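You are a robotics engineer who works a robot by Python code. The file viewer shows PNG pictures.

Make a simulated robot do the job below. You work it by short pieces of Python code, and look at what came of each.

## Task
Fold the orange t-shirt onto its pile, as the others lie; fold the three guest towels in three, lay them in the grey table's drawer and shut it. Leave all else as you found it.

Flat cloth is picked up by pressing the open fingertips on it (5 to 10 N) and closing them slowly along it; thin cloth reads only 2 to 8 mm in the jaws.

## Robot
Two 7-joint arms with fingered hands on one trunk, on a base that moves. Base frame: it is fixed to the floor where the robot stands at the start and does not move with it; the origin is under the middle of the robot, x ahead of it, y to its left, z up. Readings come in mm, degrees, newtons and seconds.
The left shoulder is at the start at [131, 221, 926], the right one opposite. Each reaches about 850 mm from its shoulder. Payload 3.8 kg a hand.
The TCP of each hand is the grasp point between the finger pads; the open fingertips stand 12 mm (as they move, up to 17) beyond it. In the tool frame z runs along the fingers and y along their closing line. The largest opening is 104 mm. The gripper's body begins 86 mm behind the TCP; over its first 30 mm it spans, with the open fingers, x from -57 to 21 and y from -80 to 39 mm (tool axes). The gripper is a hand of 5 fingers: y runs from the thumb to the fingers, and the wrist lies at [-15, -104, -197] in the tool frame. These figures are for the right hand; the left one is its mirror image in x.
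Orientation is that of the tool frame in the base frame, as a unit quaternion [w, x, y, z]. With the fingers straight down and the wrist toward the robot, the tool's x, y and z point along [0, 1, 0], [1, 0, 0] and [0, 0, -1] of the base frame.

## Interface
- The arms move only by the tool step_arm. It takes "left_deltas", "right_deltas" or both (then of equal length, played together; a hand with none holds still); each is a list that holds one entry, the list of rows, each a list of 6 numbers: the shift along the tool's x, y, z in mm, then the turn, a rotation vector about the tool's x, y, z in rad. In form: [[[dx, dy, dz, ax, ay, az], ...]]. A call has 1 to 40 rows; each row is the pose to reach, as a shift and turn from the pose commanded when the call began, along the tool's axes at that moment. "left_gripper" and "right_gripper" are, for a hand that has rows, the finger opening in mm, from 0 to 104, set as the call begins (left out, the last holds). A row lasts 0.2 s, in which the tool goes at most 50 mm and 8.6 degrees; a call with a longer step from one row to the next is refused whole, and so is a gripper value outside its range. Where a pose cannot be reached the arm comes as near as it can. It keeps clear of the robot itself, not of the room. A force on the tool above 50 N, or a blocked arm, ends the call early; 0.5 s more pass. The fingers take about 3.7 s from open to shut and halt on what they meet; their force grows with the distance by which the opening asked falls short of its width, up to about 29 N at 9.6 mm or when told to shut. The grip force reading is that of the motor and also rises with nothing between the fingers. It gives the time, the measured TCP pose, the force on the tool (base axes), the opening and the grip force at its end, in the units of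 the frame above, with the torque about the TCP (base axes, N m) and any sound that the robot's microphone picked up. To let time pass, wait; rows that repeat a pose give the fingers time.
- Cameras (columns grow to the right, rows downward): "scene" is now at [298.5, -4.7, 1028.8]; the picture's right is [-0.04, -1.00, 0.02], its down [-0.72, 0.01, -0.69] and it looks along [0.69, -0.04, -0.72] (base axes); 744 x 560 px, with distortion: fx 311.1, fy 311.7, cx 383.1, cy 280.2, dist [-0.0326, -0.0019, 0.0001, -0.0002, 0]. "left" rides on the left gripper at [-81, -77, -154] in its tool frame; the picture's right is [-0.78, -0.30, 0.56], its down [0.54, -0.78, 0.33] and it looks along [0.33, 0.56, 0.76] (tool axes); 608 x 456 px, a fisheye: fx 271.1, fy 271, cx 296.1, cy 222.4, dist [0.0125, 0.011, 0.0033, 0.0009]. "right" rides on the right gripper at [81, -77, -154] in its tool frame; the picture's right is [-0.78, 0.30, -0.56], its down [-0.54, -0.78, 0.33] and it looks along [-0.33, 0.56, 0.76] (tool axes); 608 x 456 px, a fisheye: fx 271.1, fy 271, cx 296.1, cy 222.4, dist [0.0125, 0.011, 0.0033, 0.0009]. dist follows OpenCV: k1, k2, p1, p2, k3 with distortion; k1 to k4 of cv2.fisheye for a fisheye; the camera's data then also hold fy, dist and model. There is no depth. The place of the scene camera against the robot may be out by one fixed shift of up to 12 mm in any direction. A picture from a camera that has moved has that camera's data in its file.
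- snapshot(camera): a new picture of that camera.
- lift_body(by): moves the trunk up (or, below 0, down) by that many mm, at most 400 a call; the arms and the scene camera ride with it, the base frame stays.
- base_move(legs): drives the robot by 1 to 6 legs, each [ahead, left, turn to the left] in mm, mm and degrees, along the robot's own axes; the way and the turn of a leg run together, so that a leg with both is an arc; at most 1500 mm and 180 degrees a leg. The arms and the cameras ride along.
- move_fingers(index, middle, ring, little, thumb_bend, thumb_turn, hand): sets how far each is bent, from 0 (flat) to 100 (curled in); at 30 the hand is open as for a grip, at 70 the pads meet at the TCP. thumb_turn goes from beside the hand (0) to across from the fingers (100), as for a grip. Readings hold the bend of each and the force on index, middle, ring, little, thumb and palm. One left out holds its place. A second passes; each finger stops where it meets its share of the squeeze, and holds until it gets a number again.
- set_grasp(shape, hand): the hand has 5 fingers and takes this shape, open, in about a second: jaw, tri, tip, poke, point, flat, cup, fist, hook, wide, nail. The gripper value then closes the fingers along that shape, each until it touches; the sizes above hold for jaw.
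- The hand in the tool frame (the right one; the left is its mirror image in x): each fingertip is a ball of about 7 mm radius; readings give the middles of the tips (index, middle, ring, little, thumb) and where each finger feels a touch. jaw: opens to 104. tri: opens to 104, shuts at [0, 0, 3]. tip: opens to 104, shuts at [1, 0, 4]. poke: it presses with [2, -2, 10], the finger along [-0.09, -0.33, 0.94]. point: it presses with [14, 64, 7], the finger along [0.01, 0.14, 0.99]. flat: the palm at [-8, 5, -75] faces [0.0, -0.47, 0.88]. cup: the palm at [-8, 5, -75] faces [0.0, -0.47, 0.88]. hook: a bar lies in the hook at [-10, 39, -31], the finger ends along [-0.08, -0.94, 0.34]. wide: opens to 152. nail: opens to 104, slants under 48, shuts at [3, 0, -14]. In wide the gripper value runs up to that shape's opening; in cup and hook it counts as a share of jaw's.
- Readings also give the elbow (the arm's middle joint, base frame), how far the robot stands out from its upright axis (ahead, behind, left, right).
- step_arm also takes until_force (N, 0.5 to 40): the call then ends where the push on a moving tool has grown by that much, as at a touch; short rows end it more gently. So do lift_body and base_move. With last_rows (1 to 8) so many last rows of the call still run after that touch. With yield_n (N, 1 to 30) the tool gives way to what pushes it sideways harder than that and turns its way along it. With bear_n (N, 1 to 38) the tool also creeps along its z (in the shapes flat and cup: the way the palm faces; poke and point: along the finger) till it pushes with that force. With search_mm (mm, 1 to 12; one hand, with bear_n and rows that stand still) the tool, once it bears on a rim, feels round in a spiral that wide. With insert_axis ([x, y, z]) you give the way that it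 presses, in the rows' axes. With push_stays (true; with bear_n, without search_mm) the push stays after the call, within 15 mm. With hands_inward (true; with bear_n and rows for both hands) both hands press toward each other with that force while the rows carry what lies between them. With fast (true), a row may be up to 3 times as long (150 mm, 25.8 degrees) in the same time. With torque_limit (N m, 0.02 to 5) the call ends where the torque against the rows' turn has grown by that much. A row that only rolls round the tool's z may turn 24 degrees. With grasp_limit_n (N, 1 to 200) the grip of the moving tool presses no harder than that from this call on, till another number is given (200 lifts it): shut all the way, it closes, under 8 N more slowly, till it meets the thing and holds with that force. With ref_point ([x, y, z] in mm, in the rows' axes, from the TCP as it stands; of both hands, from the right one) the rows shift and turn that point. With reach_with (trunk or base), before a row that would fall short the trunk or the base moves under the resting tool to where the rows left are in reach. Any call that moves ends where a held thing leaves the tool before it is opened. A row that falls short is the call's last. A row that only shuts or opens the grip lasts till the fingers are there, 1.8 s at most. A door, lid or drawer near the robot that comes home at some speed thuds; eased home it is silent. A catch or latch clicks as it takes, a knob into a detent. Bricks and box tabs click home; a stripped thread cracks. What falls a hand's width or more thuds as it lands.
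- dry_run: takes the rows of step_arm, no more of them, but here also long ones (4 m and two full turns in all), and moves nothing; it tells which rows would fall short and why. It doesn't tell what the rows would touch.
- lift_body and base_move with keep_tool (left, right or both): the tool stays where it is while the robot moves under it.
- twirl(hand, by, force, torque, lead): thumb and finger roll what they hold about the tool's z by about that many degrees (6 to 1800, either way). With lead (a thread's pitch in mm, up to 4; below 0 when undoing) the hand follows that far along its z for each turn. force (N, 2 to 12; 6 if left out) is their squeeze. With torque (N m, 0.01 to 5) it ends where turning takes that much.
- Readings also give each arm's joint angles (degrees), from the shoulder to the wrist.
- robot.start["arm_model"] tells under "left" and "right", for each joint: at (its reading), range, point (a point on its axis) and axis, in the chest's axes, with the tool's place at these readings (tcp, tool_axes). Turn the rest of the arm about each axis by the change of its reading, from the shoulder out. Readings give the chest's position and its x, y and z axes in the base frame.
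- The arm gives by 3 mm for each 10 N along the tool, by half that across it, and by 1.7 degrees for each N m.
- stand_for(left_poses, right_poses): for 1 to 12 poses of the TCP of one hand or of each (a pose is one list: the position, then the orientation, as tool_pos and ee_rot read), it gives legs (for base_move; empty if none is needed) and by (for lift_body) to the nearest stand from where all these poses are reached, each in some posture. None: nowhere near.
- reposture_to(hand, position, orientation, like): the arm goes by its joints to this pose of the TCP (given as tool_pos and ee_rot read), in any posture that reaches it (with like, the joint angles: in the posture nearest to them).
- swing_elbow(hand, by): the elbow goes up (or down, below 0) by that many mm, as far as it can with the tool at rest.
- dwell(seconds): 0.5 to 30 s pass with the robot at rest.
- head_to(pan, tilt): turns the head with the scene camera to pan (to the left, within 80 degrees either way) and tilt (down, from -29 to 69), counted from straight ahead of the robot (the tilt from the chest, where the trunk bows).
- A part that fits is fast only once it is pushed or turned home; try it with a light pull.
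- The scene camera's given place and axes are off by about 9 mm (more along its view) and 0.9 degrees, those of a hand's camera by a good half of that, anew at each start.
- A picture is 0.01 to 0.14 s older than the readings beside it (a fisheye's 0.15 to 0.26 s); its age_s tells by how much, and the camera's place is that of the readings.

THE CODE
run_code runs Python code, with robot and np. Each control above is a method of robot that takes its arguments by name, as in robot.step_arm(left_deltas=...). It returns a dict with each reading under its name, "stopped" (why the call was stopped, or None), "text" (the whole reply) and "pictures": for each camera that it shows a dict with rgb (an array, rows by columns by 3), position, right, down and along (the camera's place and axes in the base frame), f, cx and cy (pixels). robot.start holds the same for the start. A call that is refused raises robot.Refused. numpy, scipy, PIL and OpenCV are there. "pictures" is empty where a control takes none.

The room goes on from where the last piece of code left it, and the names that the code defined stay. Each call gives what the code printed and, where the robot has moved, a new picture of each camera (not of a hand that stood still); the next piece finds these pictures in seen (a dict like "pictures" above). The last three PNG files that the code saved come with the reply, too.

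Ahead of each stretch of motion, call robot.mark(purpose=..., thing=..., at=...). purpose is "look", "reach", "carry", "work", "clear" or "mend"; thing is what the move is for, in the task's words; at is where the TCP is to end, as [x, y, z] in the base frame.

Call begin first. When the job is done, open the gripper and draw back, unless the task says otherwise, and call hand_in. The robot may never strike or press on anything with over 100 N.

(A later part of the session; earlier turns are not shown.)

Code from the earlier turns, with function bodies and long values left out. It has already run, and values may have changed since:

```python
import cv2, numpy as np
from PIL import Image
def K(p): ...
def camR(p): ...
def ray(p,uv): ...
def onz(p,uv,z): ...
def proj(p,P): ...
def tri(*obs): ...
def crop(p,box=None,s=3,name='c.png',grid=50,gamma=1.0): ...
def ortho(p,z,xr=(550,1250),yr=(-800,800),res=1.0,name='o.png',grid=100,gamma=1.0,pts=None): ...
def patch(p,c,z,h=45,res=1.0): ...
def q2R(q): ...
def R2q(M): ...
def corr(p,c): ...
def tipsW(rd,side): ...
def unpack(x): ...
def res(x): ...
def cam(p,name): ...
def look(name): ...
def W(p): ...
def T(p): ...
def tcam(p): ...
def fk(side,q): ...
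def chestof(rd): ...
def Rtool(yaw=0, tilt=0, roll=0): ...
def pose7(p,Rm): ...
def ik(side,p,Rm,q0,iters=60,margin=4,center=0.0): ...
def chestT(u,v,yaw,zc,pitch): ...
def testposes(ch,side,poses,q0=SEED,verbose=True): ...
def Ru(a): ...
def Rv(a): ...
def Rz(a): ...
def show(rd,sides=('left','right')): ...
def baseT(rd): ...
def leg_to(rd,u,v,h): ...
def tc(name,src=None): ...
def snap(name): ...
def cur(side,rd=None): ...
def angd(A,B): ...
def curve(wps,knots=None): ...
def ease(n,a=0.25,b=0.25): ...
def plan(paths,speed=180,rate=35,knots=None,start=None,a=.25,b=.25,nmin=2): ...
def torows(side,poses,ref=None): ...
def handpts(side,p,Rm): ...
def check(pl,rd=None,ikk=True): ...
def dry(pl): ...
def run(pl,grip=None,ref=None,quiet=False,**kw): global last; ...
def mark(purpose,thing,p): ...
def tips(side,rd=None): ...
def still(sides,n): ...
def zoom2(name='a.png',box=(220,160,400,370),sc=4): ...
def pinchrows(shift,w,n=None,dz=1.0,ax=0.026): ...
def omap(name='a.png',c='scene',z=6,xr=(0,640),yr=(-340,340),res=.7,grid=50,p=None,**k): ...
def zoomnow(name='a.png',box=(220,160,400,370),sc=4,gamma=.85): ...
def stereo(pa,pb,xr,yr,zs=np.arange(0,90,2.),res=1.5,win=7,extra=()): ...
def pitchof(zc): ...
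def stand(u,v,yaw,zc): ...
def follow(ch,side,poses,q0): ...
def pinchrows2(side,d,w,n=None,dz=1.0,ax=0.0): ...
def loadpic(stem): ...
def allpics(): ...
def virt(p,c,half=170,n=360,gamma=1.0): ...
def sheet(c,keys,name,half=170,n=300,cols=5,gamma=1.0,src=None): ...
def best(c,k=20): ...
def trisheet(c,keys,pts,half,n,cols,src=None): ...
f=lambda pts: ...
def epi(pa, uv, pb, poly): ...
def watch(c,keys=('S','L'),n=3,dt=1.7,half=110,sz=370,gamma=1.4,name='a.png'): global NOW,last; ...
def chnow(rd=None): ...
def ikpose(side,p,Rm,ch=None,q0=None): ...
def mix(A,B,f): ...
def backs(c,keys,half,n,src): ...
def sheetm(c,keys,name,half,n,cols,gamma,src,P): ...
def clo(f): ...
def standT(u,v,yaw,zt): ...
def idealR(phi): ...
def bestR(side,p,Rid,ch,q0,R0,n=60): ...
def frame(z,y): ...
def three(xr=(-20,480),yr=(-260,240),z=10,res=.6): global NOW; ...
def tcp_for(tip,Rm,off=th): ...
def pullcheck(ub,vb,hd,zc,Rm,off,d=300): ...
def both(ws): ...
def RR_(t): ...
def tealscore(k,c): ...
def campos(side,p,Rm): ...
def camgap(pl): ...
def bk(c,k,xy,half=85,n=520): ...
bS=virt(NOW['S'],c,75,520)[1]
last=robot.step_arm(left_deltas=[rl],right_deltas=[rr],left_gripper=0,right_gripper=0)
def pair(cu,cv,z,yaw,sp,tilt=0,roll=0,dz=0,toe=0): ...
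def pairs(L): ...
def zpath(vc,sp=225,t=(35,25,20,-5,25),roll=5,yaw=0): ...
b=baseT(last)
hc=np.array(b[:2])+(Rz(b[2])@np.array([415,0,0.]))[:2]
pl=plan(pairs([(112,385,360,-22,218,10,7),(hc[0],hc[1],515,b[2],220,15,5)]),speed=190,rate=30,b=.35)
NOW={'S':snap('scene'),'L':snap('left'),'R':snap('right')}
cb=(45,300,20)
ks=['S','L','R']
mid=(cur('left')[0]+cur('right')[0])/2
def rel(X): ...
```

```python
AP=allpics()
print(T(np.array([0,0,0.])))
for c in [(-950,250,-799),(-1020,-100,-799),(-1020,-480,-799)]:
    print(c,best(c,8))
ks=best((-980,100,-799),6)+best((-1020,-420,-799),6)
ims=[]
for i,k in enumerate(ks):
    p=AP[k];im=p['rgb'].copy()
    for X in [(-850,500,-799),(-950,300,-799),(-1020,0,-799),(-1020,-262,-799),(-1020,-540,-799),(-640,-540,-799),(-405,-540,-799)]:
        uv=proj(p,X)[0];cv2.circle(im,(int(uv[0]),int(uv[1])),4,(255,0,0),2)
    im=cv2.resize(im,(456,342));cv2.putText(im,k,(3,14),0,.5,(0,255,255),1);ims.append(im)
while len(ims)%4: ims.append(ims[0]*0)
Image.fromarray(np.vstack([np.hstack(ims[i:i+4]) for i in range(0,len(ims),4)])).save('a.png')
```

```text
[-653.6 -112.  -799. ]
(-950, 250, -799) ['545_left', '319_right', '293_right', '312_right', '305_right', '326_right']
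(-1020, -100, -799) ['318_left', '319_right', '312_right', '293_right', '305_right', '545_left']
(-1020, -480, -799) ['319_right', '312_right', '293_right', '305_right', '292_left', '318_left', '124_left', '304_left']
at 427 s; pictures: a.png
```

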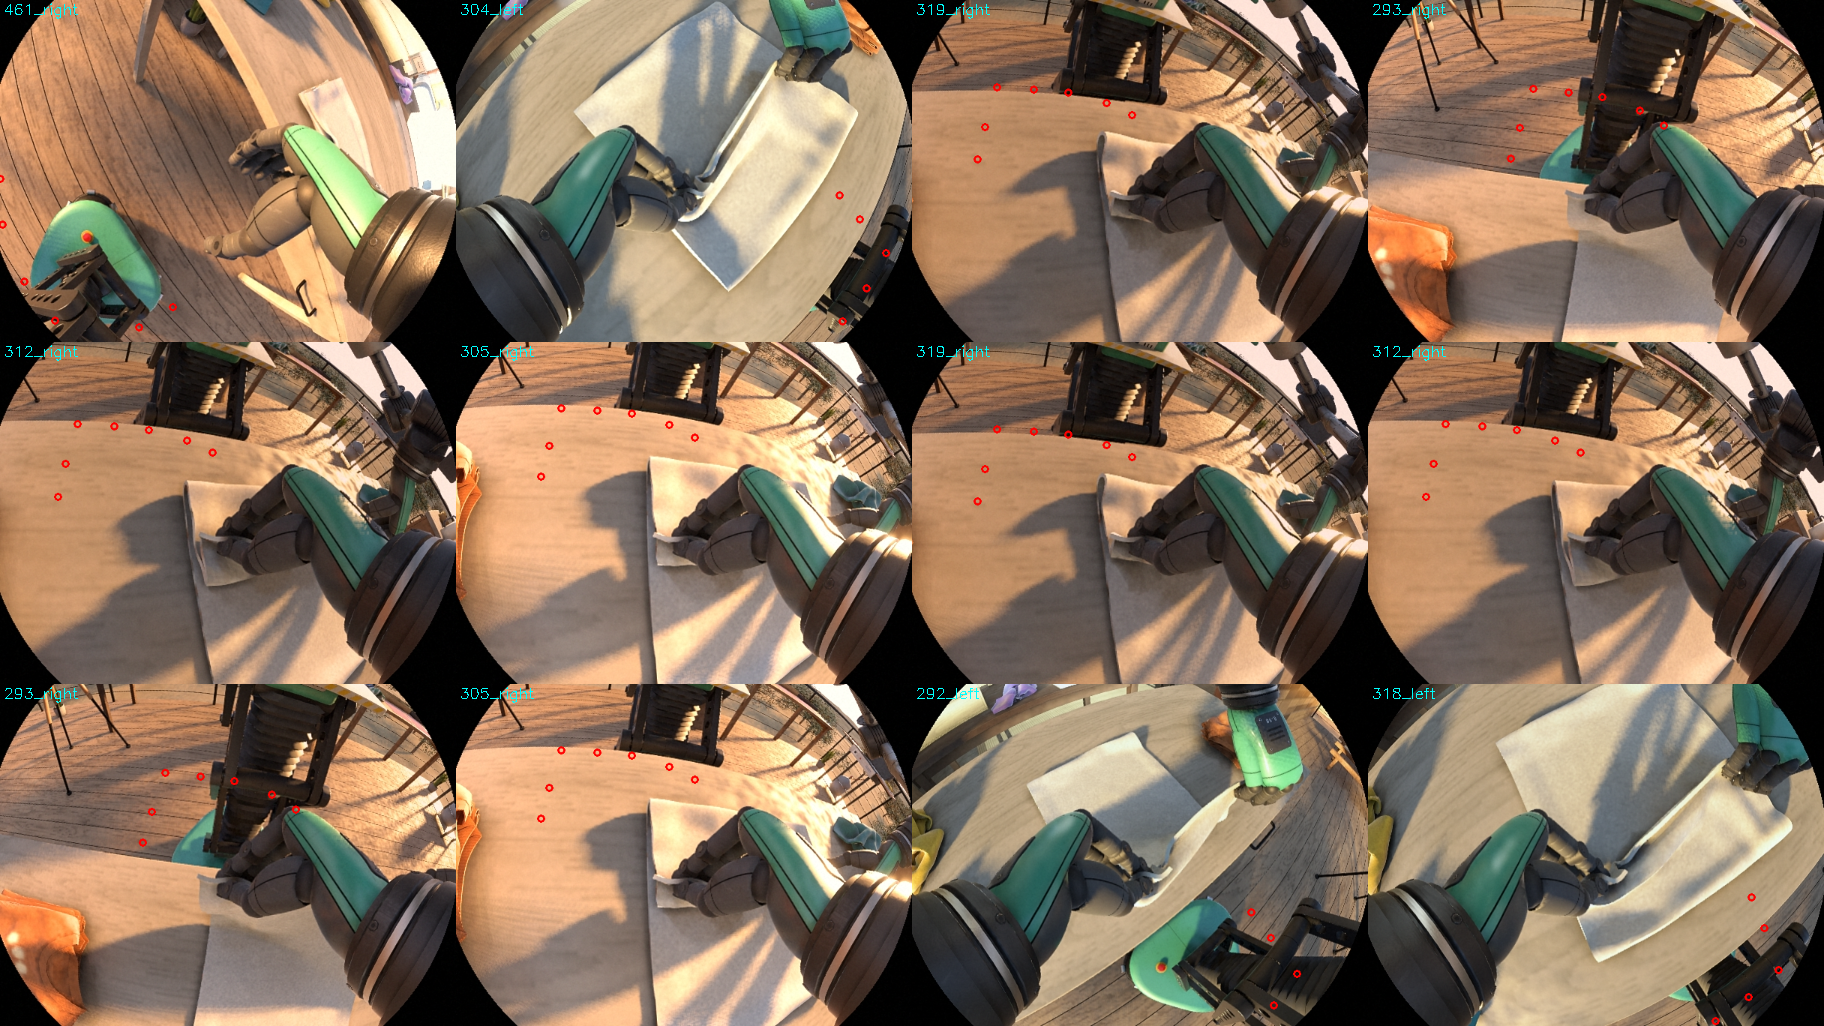

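```python
lg=leg_to(last,-650,-255,0);print(lg)
mark('carry','teal guest towel',(-235,-255,515))
last=robot.base_move(legs=[lg]);show(last,('left','right'));print(baseT(last))
NOW={'S':snap('scene'),'L':snap('left'),'R':snap('right')}
```

```text
[-177.80017668861035, -724.9878985140066, 19.279999999999998]
t 431.4 stopped None base [-22.3, -149.7, -5.3] trunk [-217.0, 240.0] chest [-647.9 -264.1  344.9] pitch 8.7 out [450.0, 390.0, 480.0, 480.0]
  left [-241.3 -160.9  514.6] F [-0.5  0.4 -0.6] w 0.0 g 29.3 ff [0.0, 0.0, 0.0, 0.0, 0.1, 0.0] q [ 134   44  -64  110   85 -104   65] elb [-421  138  480]
  right [-246.2 -379.3  514.7] F [-0.4  0.1 -0.3] w 0.0 g 29.2 ff [0.0, 0.0, 0.1, 0.0, 0.0, 0.0] q [ 136   44  -66  110   86 -103   66] elb [-441 -672  486]
[-665.6 -262.9   -1.4]
at 432 s; pictures: scene, right, left
```

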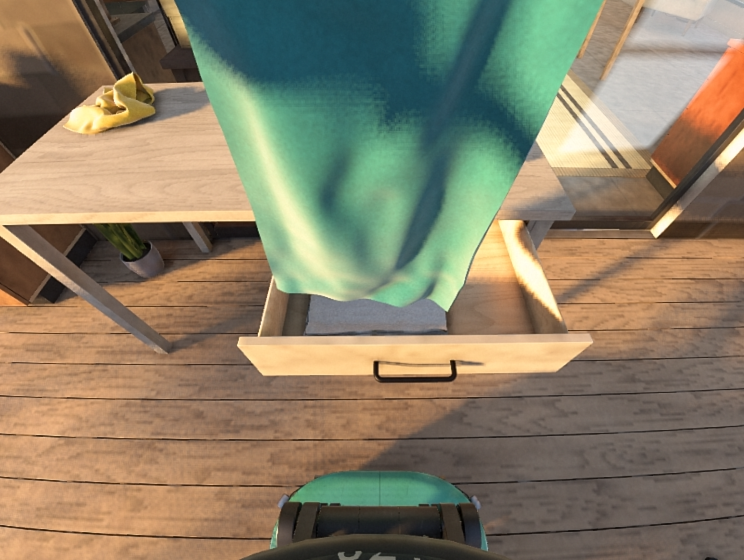

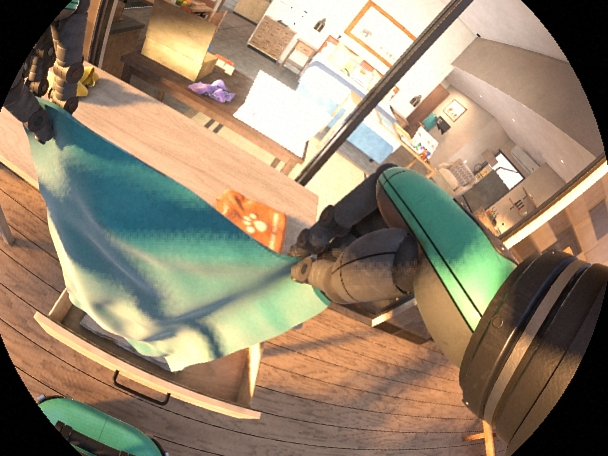

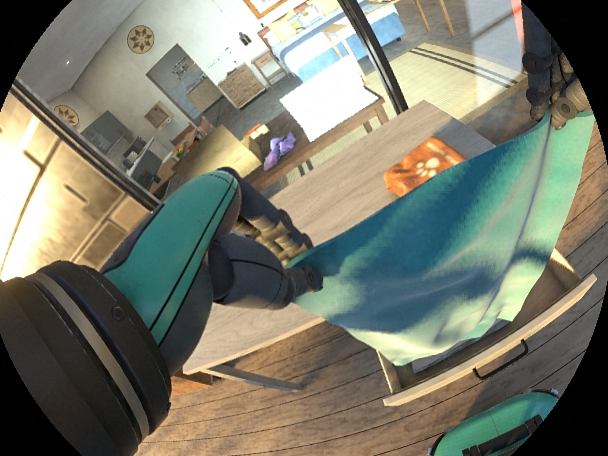

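```python
def overlay(p,P,name,box=None,sc=3,gamma=1.0):
    im=p['rgb'];h,w=im.shape[:2];box=box or (0,0,w,h)
    o=cv2.resize(np.ascontiguousarray(im[box[1]:box[3],box[0]:box[2]]),None,fx=sc,fy=sc,interpolation=cv2.INTER_CUBIC)
    o=(255*(o/255.)**gamma).astype(np.uint8)
    for X in P:
        uv=proj(p,X)[0];cv2.circle(o,(int((uv[0]-box[0]+.5)*sc),int((uv[1]-box[1]+.5)*sc)),3,(255,0,0),1)
    if name: Image.fromarray(o).save(name)
    return o
WH=[(-228,-113,-135),(-228,-412,-135),(-47,-113,-135),(-47,-412,-135)]
NOW={'S':snap('scene'),'L':snap('left'),'R':snap('right')}
overlay(NOW['S'],WH+[(-290,-45,-29),(-290,-613,-29),(0,0,0),(0,-691,0),(-328,-262,-108),(-328,-397,-108)],'a.png',(200,180,620,400),3)
sheet((-235,-262,-40),['S','L','R'],'b.png',230,640,3,1.0,NOW)
```

```text
at 434 s; pictures: a.png, b.png
```

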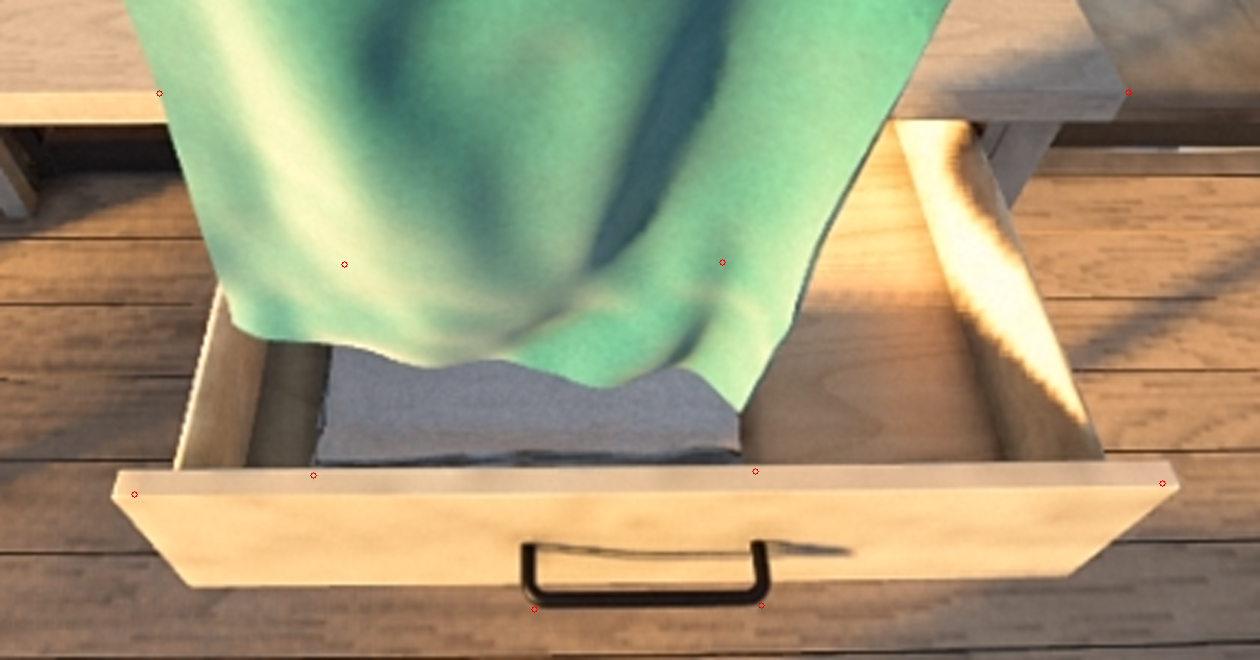

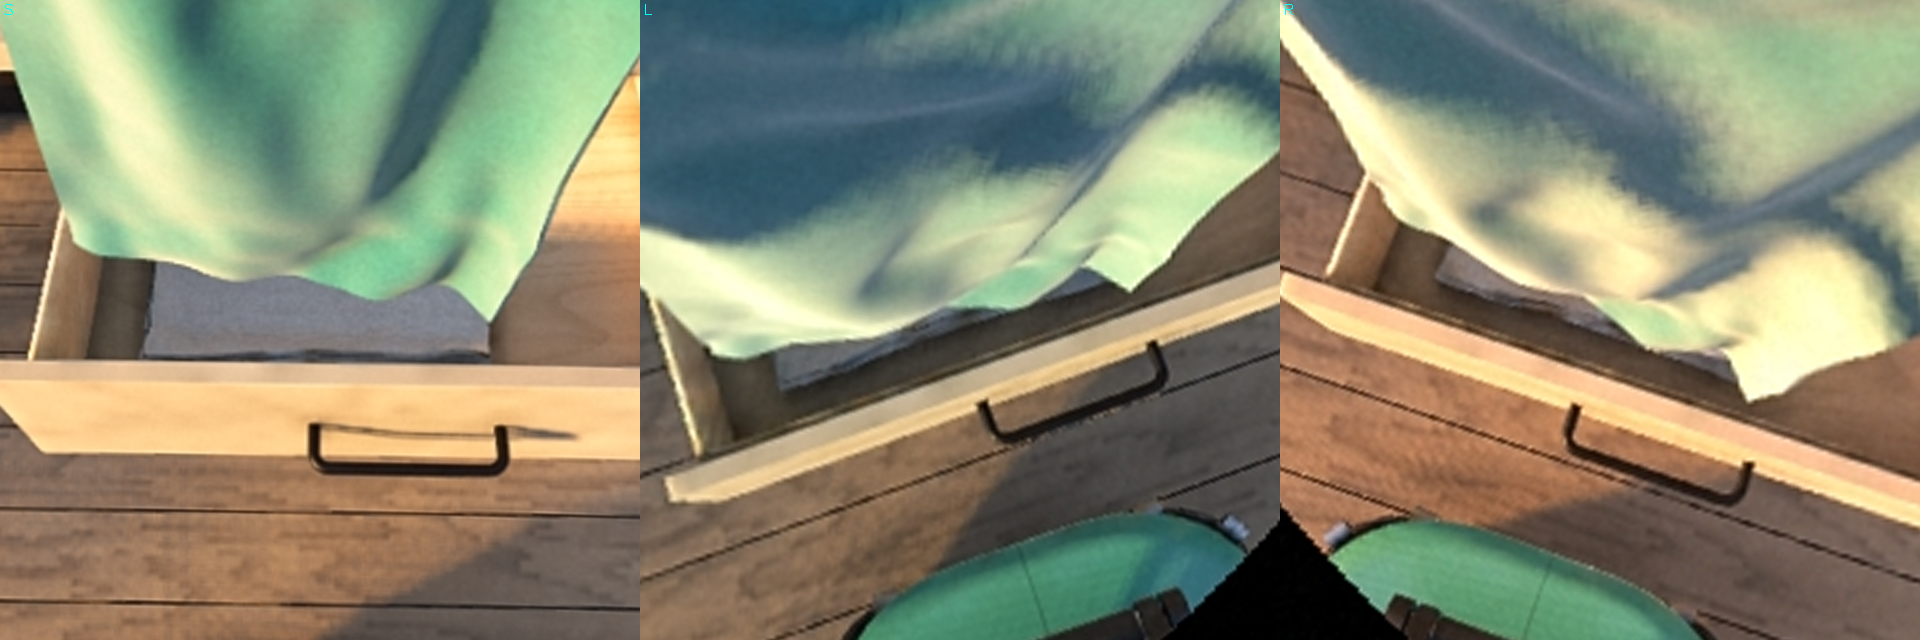

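```python
cb=(-235,-262,-40)
for nm,pts in [('white NL',[(146,356),(783,390),(1437,281)]),('BR',[(492,322),(1130,292),(1751,402)]),('BL',[(74,243),(713,355),(1398,220)]),('notch',[(450,284),(1083,267),(1724,347)]),('m',[(378,299),(1005,310),(1645,347)]),('m2',[(295,275),(940,306),(1587,296)]),('handleL',[(316,424),(984,401),(1576,405)]),('handleR',[(502,426),(1152,342),(1750,463)])]:
    X,e=trisheet(cb,ks,pts,230,640,3,NOW);print(nm,X.round(),e)
bS=virt(NOW['S'],cb,230,640)[1]
print(onz(NOW['S'],bS(146,356),-140),onz(NOW['S'],bS(490,353),-140))
```

```text
Traceback (most recent call last):
  File "code212", line 3, in <module>
    X,e=trisheet(cb,ks,pts,230,640,3,NOW);print(nm,X.round(),e)
        ~~~~~~~~^^^^^^^^^^^^^^^^^^^^^^^^^
  File "code66", line 5, in trisheet
    k=keys[int(y//n)*cols+int(x//n)];p=(src or AP)[k];_,back=virt(p,c,half,n);obs.append((p,back(x%n,y%n)))
                                       ~~~~~~~~~~~^^^
KeyError: '461_right'
at 434 s; pictures: none, as the robot has not moved
```

```python
SLR=['S','L','R']
for nm,pts in [('white NL',[(146,356),(783,390),(1437,281)]),('BR',[(492,322),(1130,292),(1751,402)]),('BL',[(74,243),(713,355),(1398,220)]),('notch',[(450,284),(1083,267),(1724,347)]),('m',[(378,299),(1005,310),(1645,347)]),('m2',[(295,275),(940,306),(1587,296)]),('handleL',[(316,424),(984,401),(1576,405)]),('handleR',[(502,426),(1152,342),(1750,463)])]:
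    X,e=trisheet(cb,SLR,pts,230,640,3,NOW);print(nm,X.round(),e)
bS=virt(NOW['S'],cb,230,640)[1]
print(onz(NOW['S'],bS(146,356),-140),onz(NOW['S'],bS(490,353),-140))
```

```text
white NL [-230. -121. -115.] [1.7, 3.9, 3.9]
BR [-264. -375.    9.] [1.4, 1.4, 2.6]
BL [-221. -107.   30.] [5.0, 8.1, 12.7]
notch [-237. -349.   13.] [0.8, 1.1, 1.1]
m [-250. -297.   11.] [4.0, 7.1, 4.3]
m2 [-232. -249.   13.] [3.5, 0.6, 3.3]
handleL [-292. -262.  -99.] [1.5, 1.1, 1.6]
handleR [-292. -401. -100.] [1.4, 0.2, 1.4]
[[-216.  -114.9 -140. ]] [[-209.6 -406.4 -140. ]]
at 434 s; pictures: none, as the robot has not moved
```

```python
VC=-260
def zp(u,z,tilt,sp=222,roll=3,dz=-9,vc=None,yaw=0): return dict(cu=u,cv=VC if vc is None else vc,z=z,yaw=yaw,sp=sp,tilt=tilt,roll=roll,dz=dz)
pl=plan(pairs([zp(-234,420,10),zp(-217,372,8),zp(-180,346,10),zp(-140,307,13)]),speed=95,rate=30,a=.2,b=.25)
check(pl);print(camgap(pl))
print(np.array([(a[0]+b[0])/2 for a,b in zip(pl['left'],pl['right'])]).round()[:,[0,2]].T)
mark('work','teal guest towel',(-140,VC,307))
run(pl)
NOW={'S':snap('scene'),'L':snap('left'),'R':snap('right')}
cb=(-190,-262,-120)
sheet(cb,SLR,'a.png',200,640,3,.8,NOW)
```

```text
left rows 18 body zmin 336 ikerr 0 elbow zmin 386 qend [111  54 -79 122  61 -83  70]
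right rows 18 body zmin 345 ikerr 0 elbow zmin 400 qend [114  49 -82 119  63 -82  71]
76.50419346835383
[[-244. -244. -243. -241. -239. -237. -234. -231. -225. -218. -207. -192. -177. -164. -154. -147. -142. -140.]
 [ 510.  502.  489.  473.  456.  439.  423.  406.  389.  374.  363.  354.  344.  332.  323.  315.  310.  307.]]
t 438.0 stopped None base [-22.3, -149.5, -5.3] trunk [-217.0, 240.0] chest [-647.4 -262.8  345.2] pitch 8.7 out [560.0, 390.0, 500.0, 490.0]
  left [-140.1 -148.3  301.9] F [-0.2  0.1 -0.3] w 0.0 g 28.6 ff [0.0, 0.1, 0.1, 0.0, 0.0, 0.0] q [110  53 -78 122  61 -84  70] elb [-407  170  383]
  right [-139.2 -370.2  311.5] F [-0.6  0.2 -0.4] w 0.0 g 29.0 ff [0.1, 0.1, 0.0, 0.0, 0.1, 0.1] q [114  49 -81 119  63 -82  70] elb [-411 -689  399]
   left off [-0.1  0.7 -0.6] ang 0.4
   right off [0.8 0.8 0. ] ang 0.2
at 439 s; pictures: scene, right, left, a.png
```

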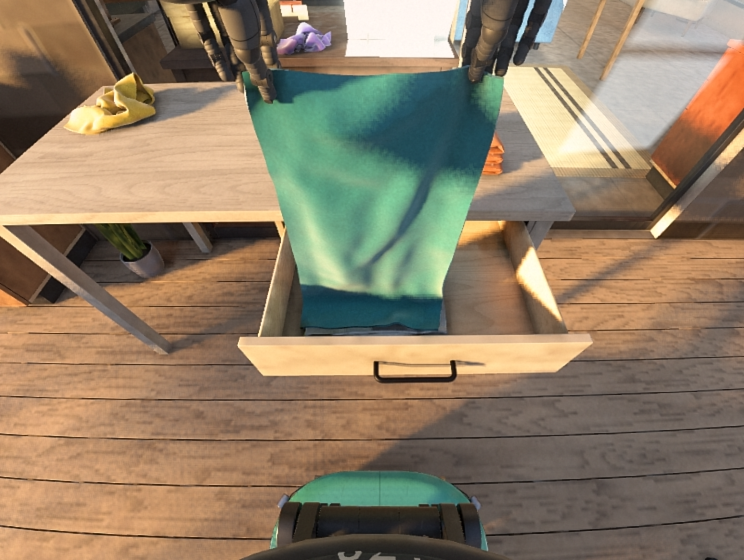

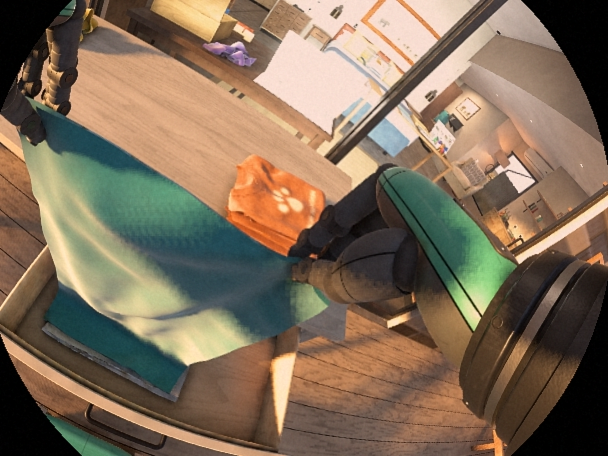

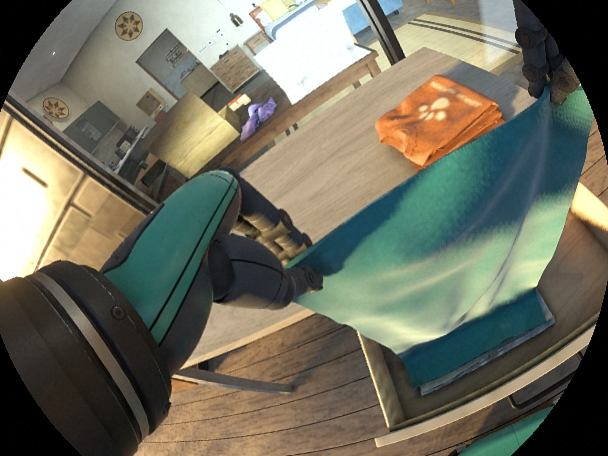

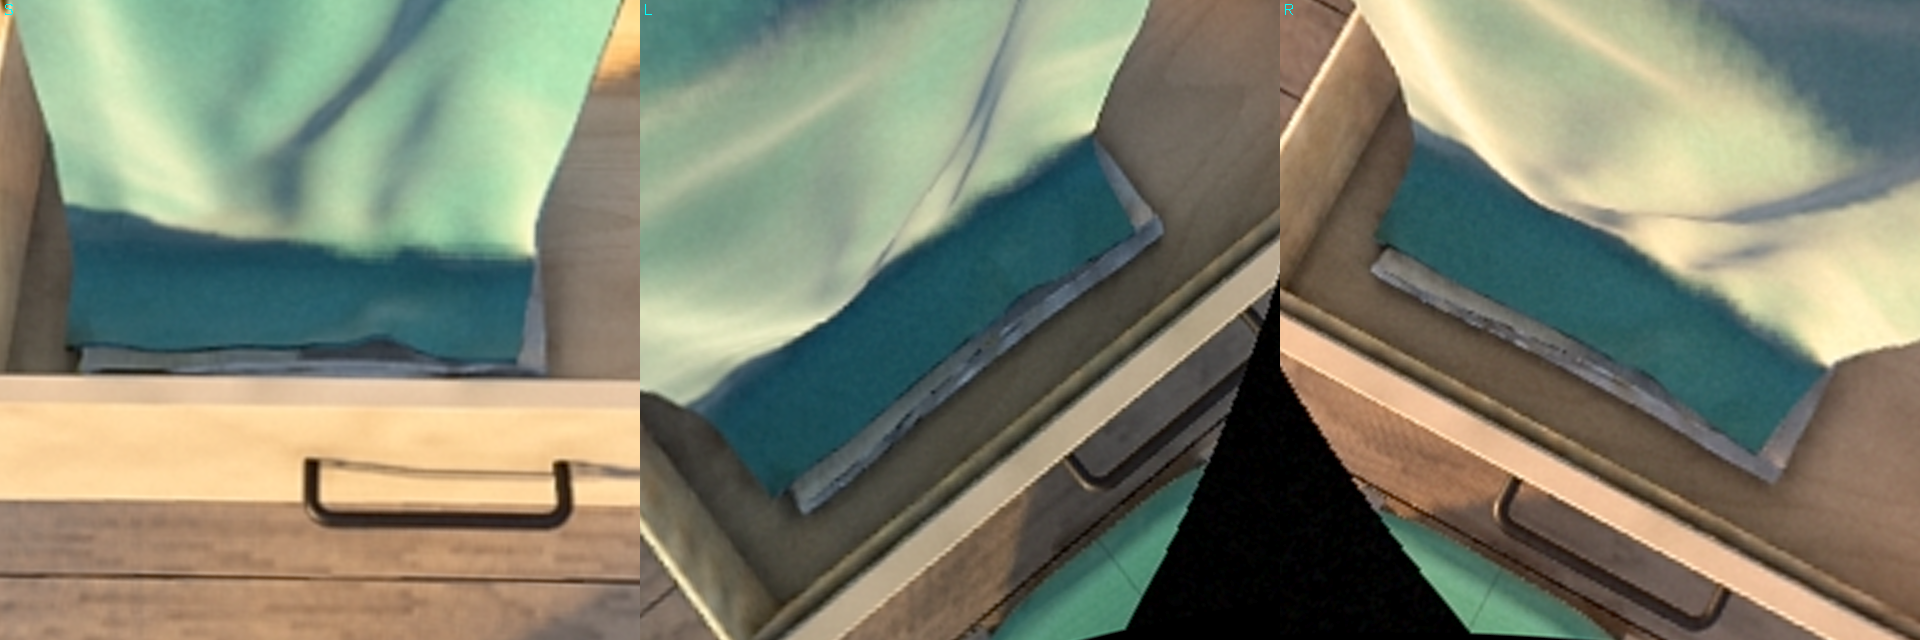

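```python
for nm,pts in [('white NL',[(80,368),(804,514),(1372,268)]),('white NR',[(546,370),(1162,230),(1778,478)]),('teal NL',[(67,346),(772,497),(1378,241)]),('teal NR',[(517,363),(1136,230),(1760,454)])]:
    X,e=trisheet(cb,SLR,pts,200,640,3,NOW);print(nm,X.round(),e)
three((-300,0),(-450,-60),-130,.6)
Image.fromarray(np.hstack([np.array(Image.open(n+'.png')) for n in 'abc'])).save('a.png')
import os
for n in 'bc': os.remove(n+'.png')
```

```text
white NL [-225. -116. -122.] [0.9, 2.9, 3.3]
white NR [-225. -401. -119.] [1.0, 2.7, 3.4]
teal NL [-206. -105. -131.] [2.4, 4.0, 6.2]
teal NR [-216. -387. -126.] [2.4, 1.7, 2.8]
at 440 s; pictures: a.png
```

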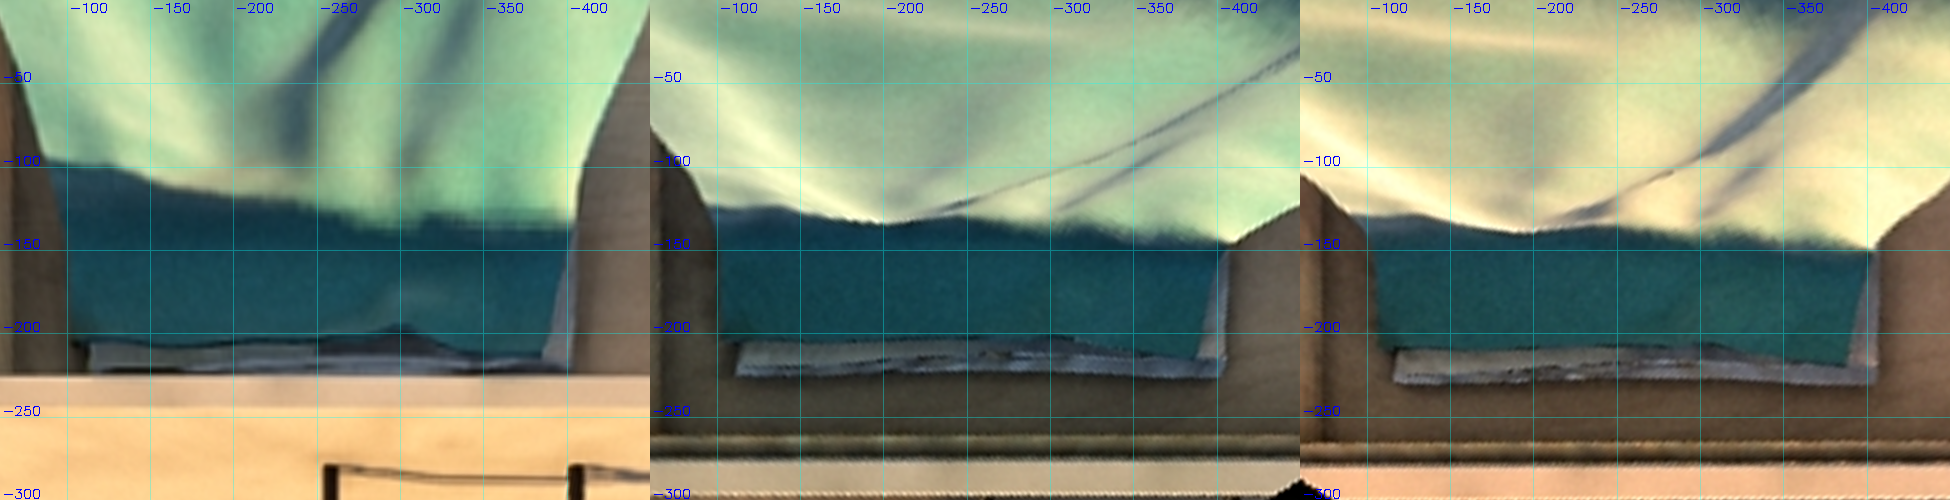

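```python
pl=plan(pairs([zp(-44,212,20)]),speed=110,rate=30,a=.25,b=.3)
check(pl)
mark('work','teal guest towel',(-44,VC,212))
run(pl)
def three1(xr,yr,z,res=.6,gamma=1.0,name='a.png',keys='SLR'):
    global NOW
    NOW={'S':snap('scene'),'L':snap('left'),'R':snap('right')};ims=[]
    for k in keys:
        omap('tmp_.png',p=NOW[k],z=z,xr=xr,yr=yr,res=res);ims.append(np.array(Image.open('tmp_.png')))
    os.remove('tmp_.png')
    Image.fromarray((255*(np.hstack(ims)/255.)**gamma).astype(np.uint8)).save(name)
three1((-270,50),(-450,-60),-126,.6,.8)
```

```text
left rows 9 body zmin 231 ikerr 0 elbow zmin 339 qend [ 98  49 -87 111  39 -67  73]
right rows 9 body zmin 240 ikerr 0 elbow zmin 354 qend [102  45 -90 108  41 -66  74]
t 442.8 stopped None base [-22.3, -149.5, -5.3] trunk [-217.0, 240.0] chest [-647.5 -262.8  345. ] pitch 8.7 out [650.0, 390.0, 490.0, 470.0]
  left [ -44.  -149.2  208.1] F [-0.   0.4 -0.3] w 0.0 g 29.4 ff [0.0, 0.1, 0.1, 0.0, 0.0, 0.1] q [ 98  49 -87 111  38 -67  74] elb [-386  154  340]
  right [ -44.3 -370.7  216.8] F [-0.4  0.2 -0.1] w 0.0 g 29.2 ff [0.0, 0.0, 0.1, 0.1, 0.0, 0.0] q [102  44 -90 108  41 -66  74] elb [-388 -673  353]
   left off [-0.  -0.2  0.6] ang 0.6
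   right off [-0.3  0.3  0.3] ang 0.2
at 443 s; pictures: scene, right, left, a.png
```

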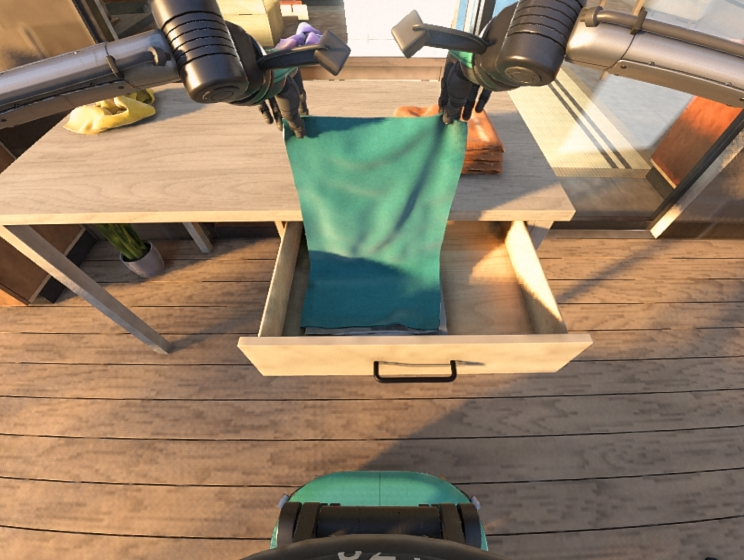

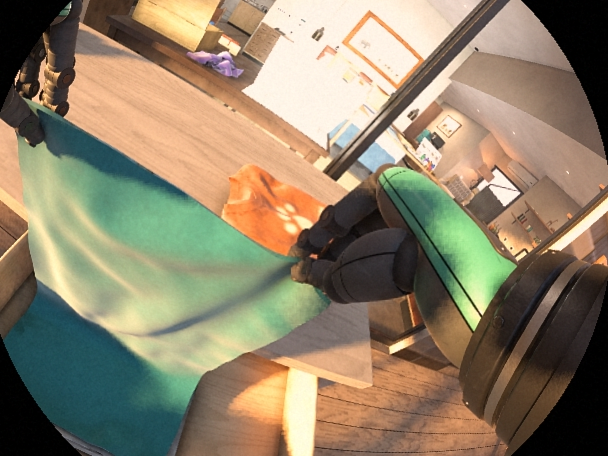

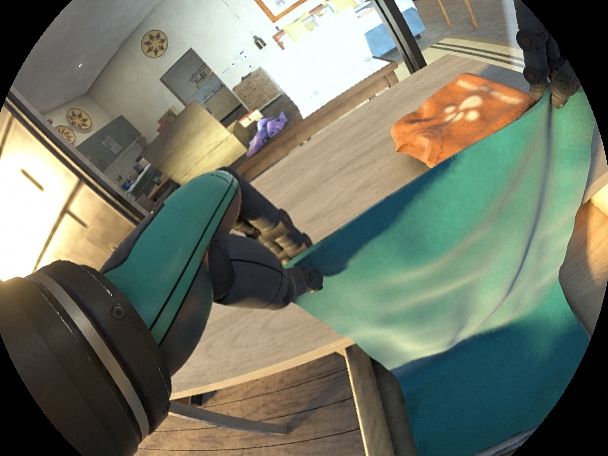

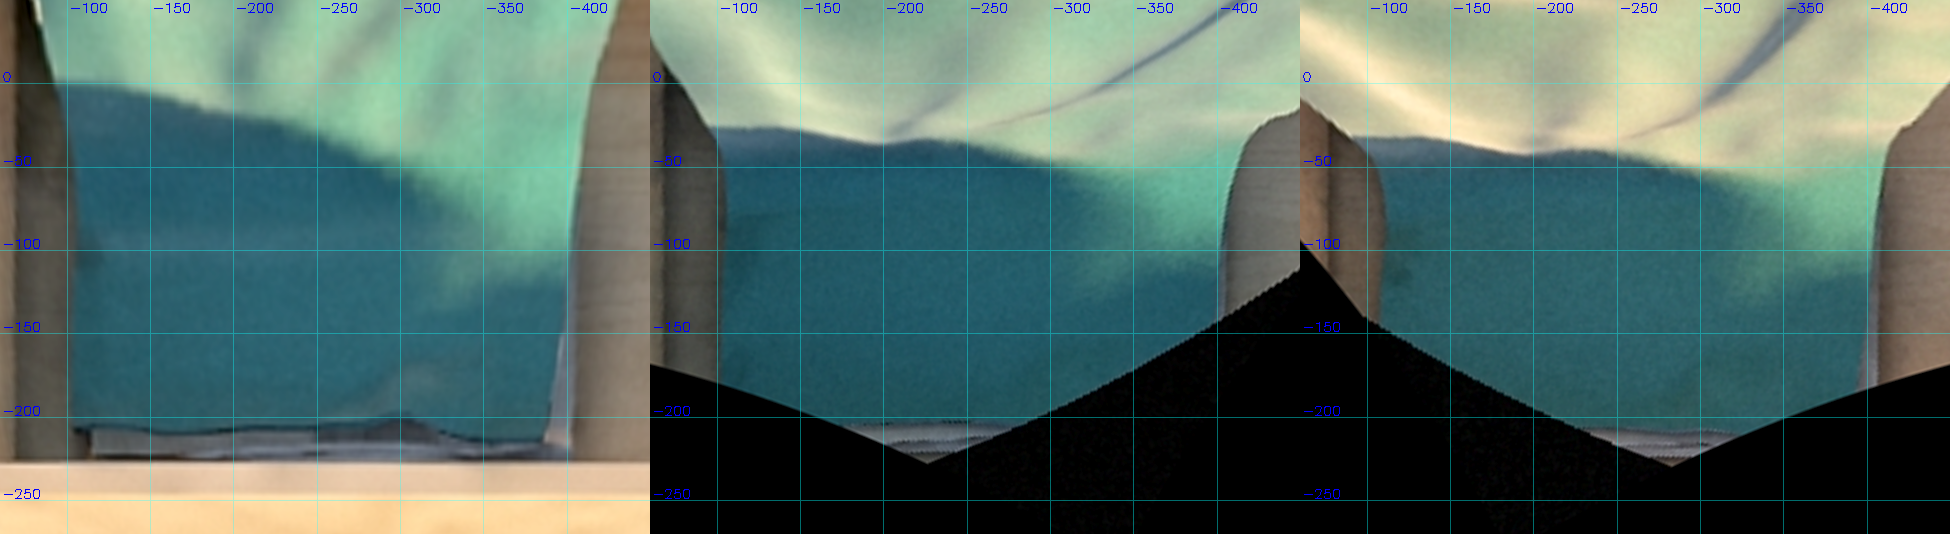

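```python
cb=(-44,-260,205)
sheet(cb,SLR,'a.png',190,640,3,.8,NOW)
def onu(p,uv,u):
    d=ray(p,uv)[0];o=np.array(p['position'],float);return o+d*(u-o[0])/d[0]
print(proj(NOW['S'],cur('left')[0]),proj(NOW['S'],cur('right')[0]))
overlay(NOW['S'],list(tips('left'))+list(tips('right')),'b.png',(250,80,500,170),6,.7)
```

```text
[[300.2 123.5]] [[448.9 117.7]]
at 443 s; pictures: a.png, b.png
```

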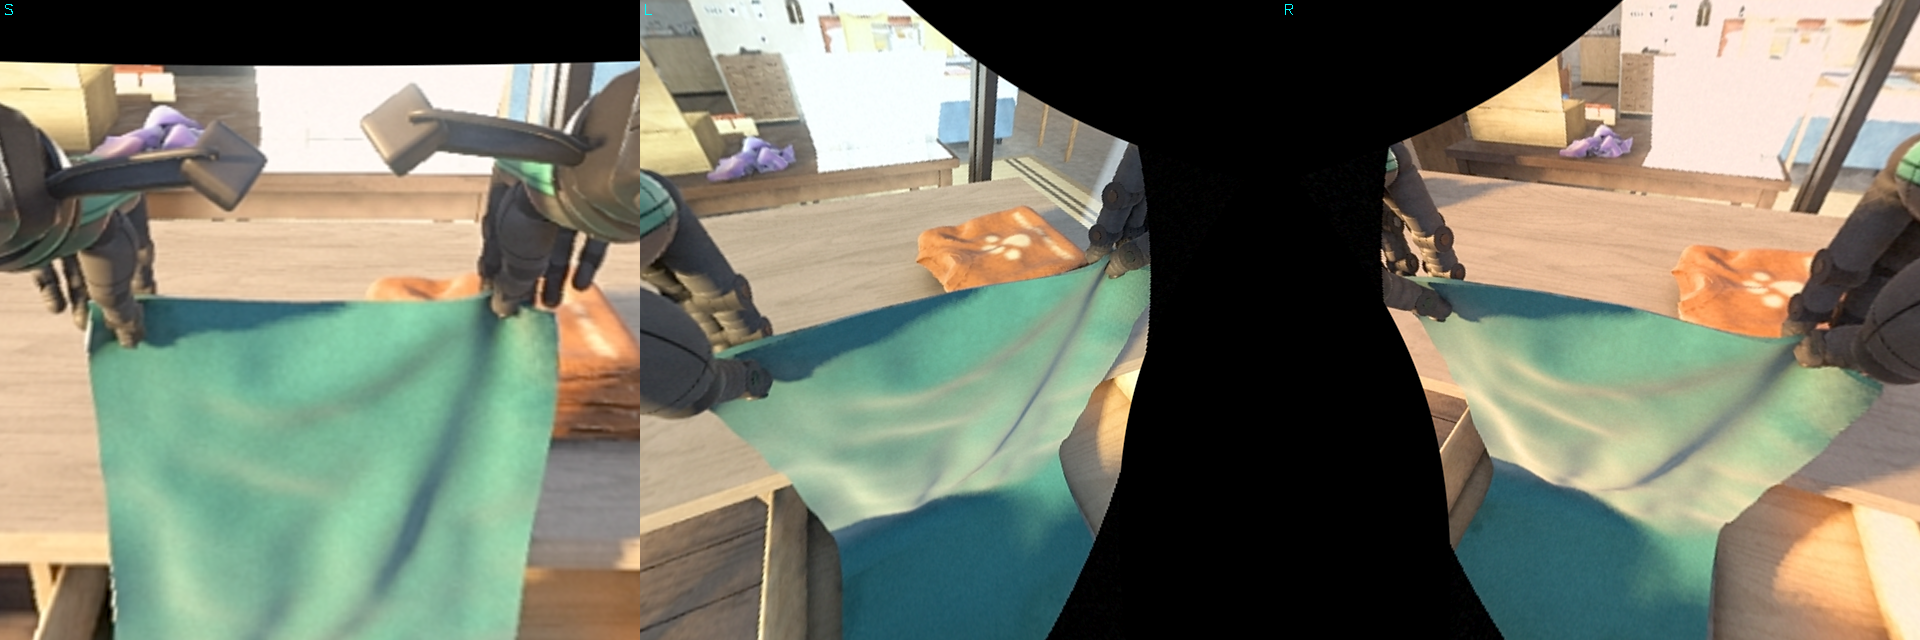

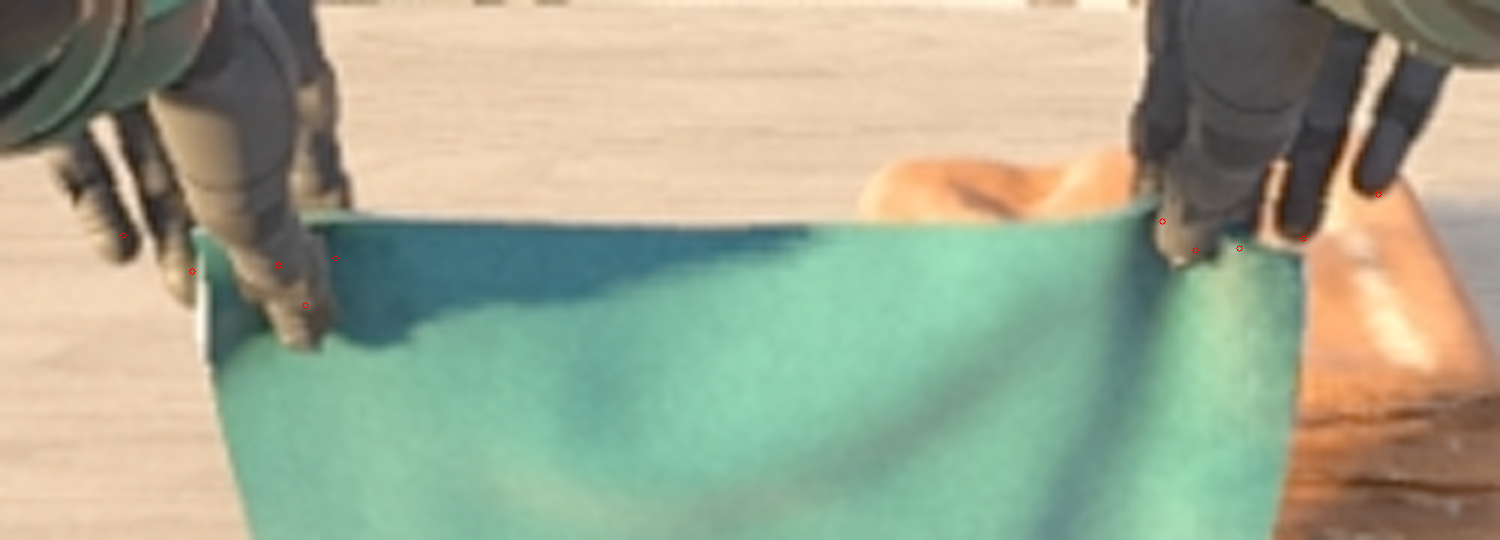

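```python
VC=-253
pl=plan(pairs([zp(-212,46,2,sp=226)]),speed=115,rate=30,a=.2,b=.3)
check(pl);print(camgap(pl))
mark('work','teal guest towel',(-212,VC,46))
run(pl)
three1((-270,50),(-450,-60),-118,.6,.8)
```

```text
left rows 14 body zmin 89 ikerr 0 elbow zmin 295 qend [ 85  59 -97 132  33 -72  86]
right rows 14 body zmin 98 ikerr 0 elbow zmin 301 qend [ 89  52 -99 130  35 -73  88]
76.50812914672565
t 447.4 stopped None base [-22.3, -149.5, -5.3] trunk [-217.0, 240.0] chest [-647.5 -263.1  344.6] pitch 8.7 out [500.0, 390.0, 520.0, 490.0]
  left [-211.6 -138.9   41.3] F [-0.1  0.1 -0.2] w 0.0 g 28.9 ff [0.1, 0.2, 0.0, 0.0, 0.0, 0.0] q [ 85  60 -97 132  33 -72  86] elb [-431  191  295]
  right [-211.5 -366.    50.2] F [-0.3  0.2  0. ] w 0.0 g 28.8 ff [0.0, 0.1, 0.0, 0.0, 0.1, 0.0] q [  90   52 -100  130   35  -73   89] elb [-417 -700  303]
   left off [ 0.4  1.1 -0.2] ang 0.2
   right off [ 0.5 -0.  -0.3] ang 0.3
at 448 s; pictures: scene, right, left, a.png
```

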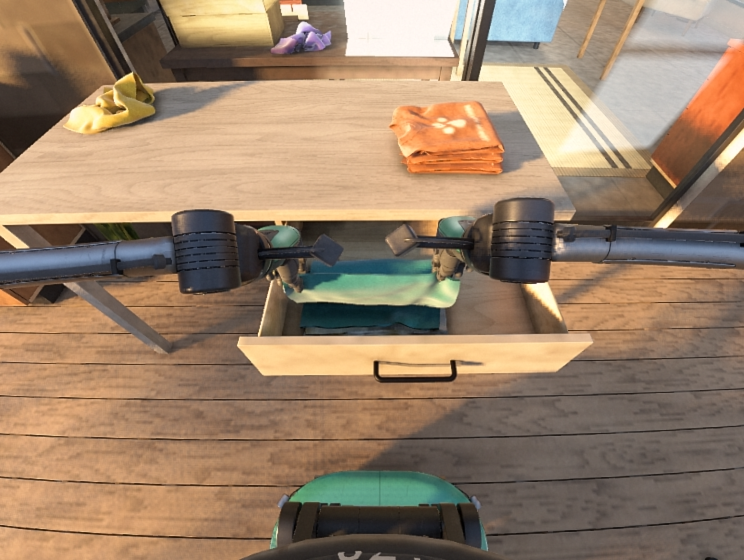

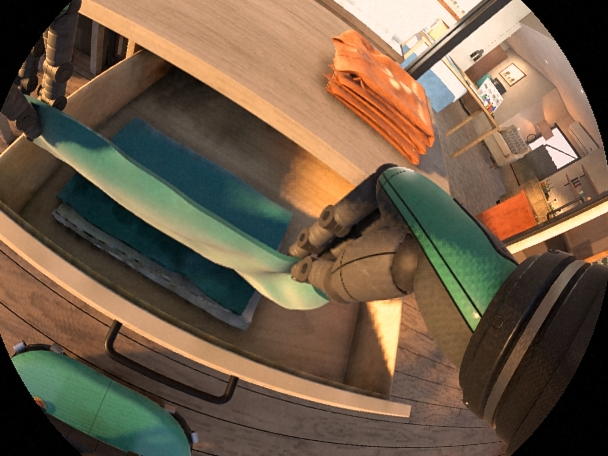

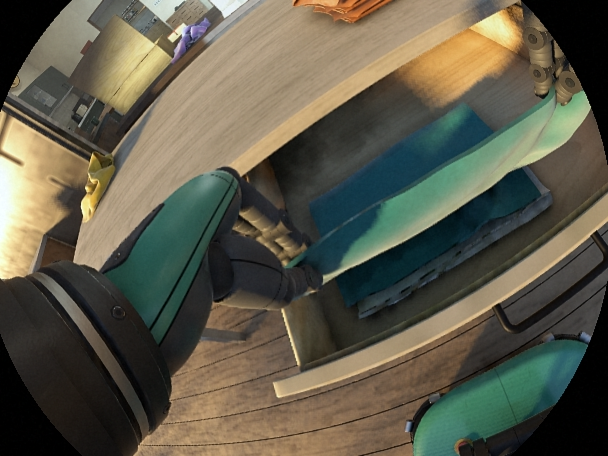

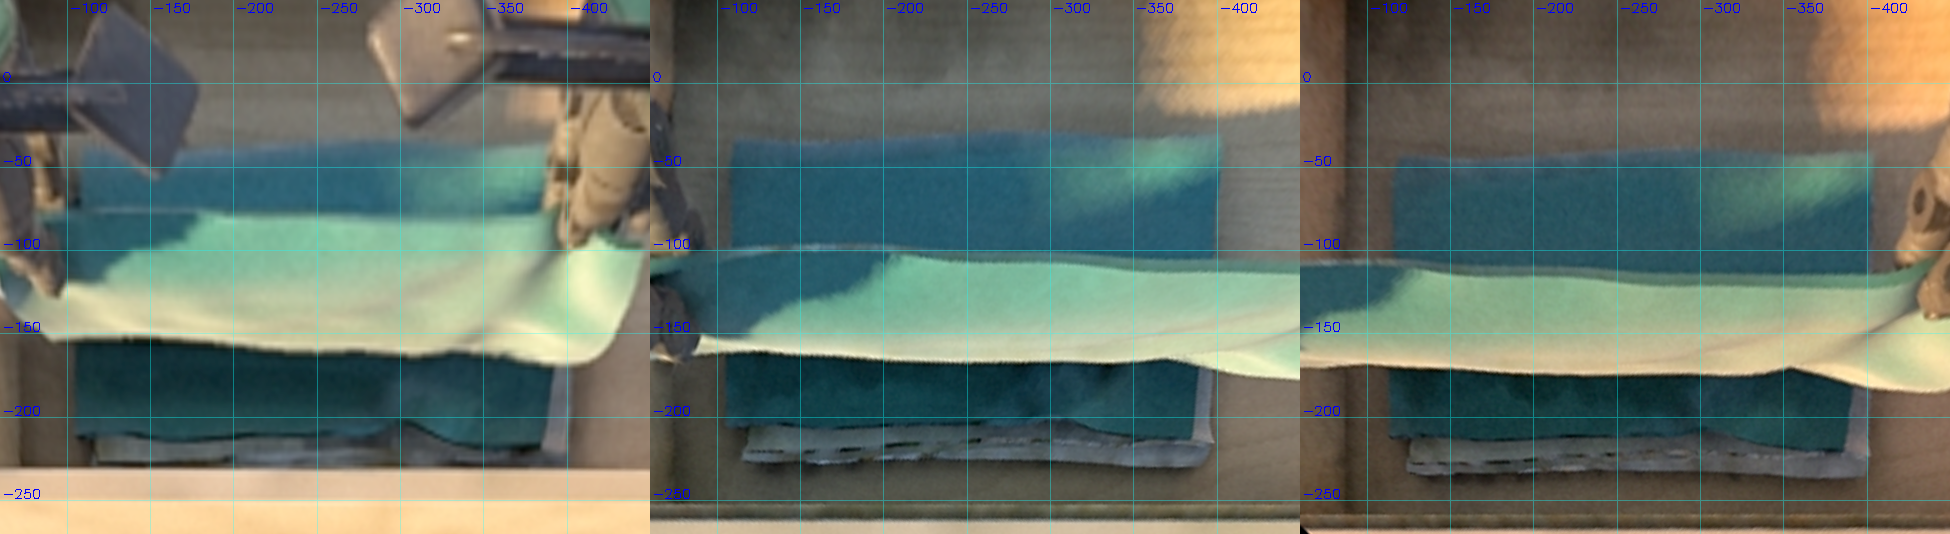

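```python
a=np.hstack([virt(NOW[k],(-150,-385,-80),130,640,.55)[0] for k in 'SLR']);b=np.hstack([virt(NOW[k],(-150,-120,-80),130,640,.55)[0] for k in 'SLR'])
Image.fromarray(np.vstack([a,b])).save('a.png')
for k in 'SLR': print(k,NOW[k]['position'].round())
```

```text
S [-506. -265.  442.]
L [-292. -206.  200.]
R [-299. -291.  201.]
at 448 s; pictures: a.png
```

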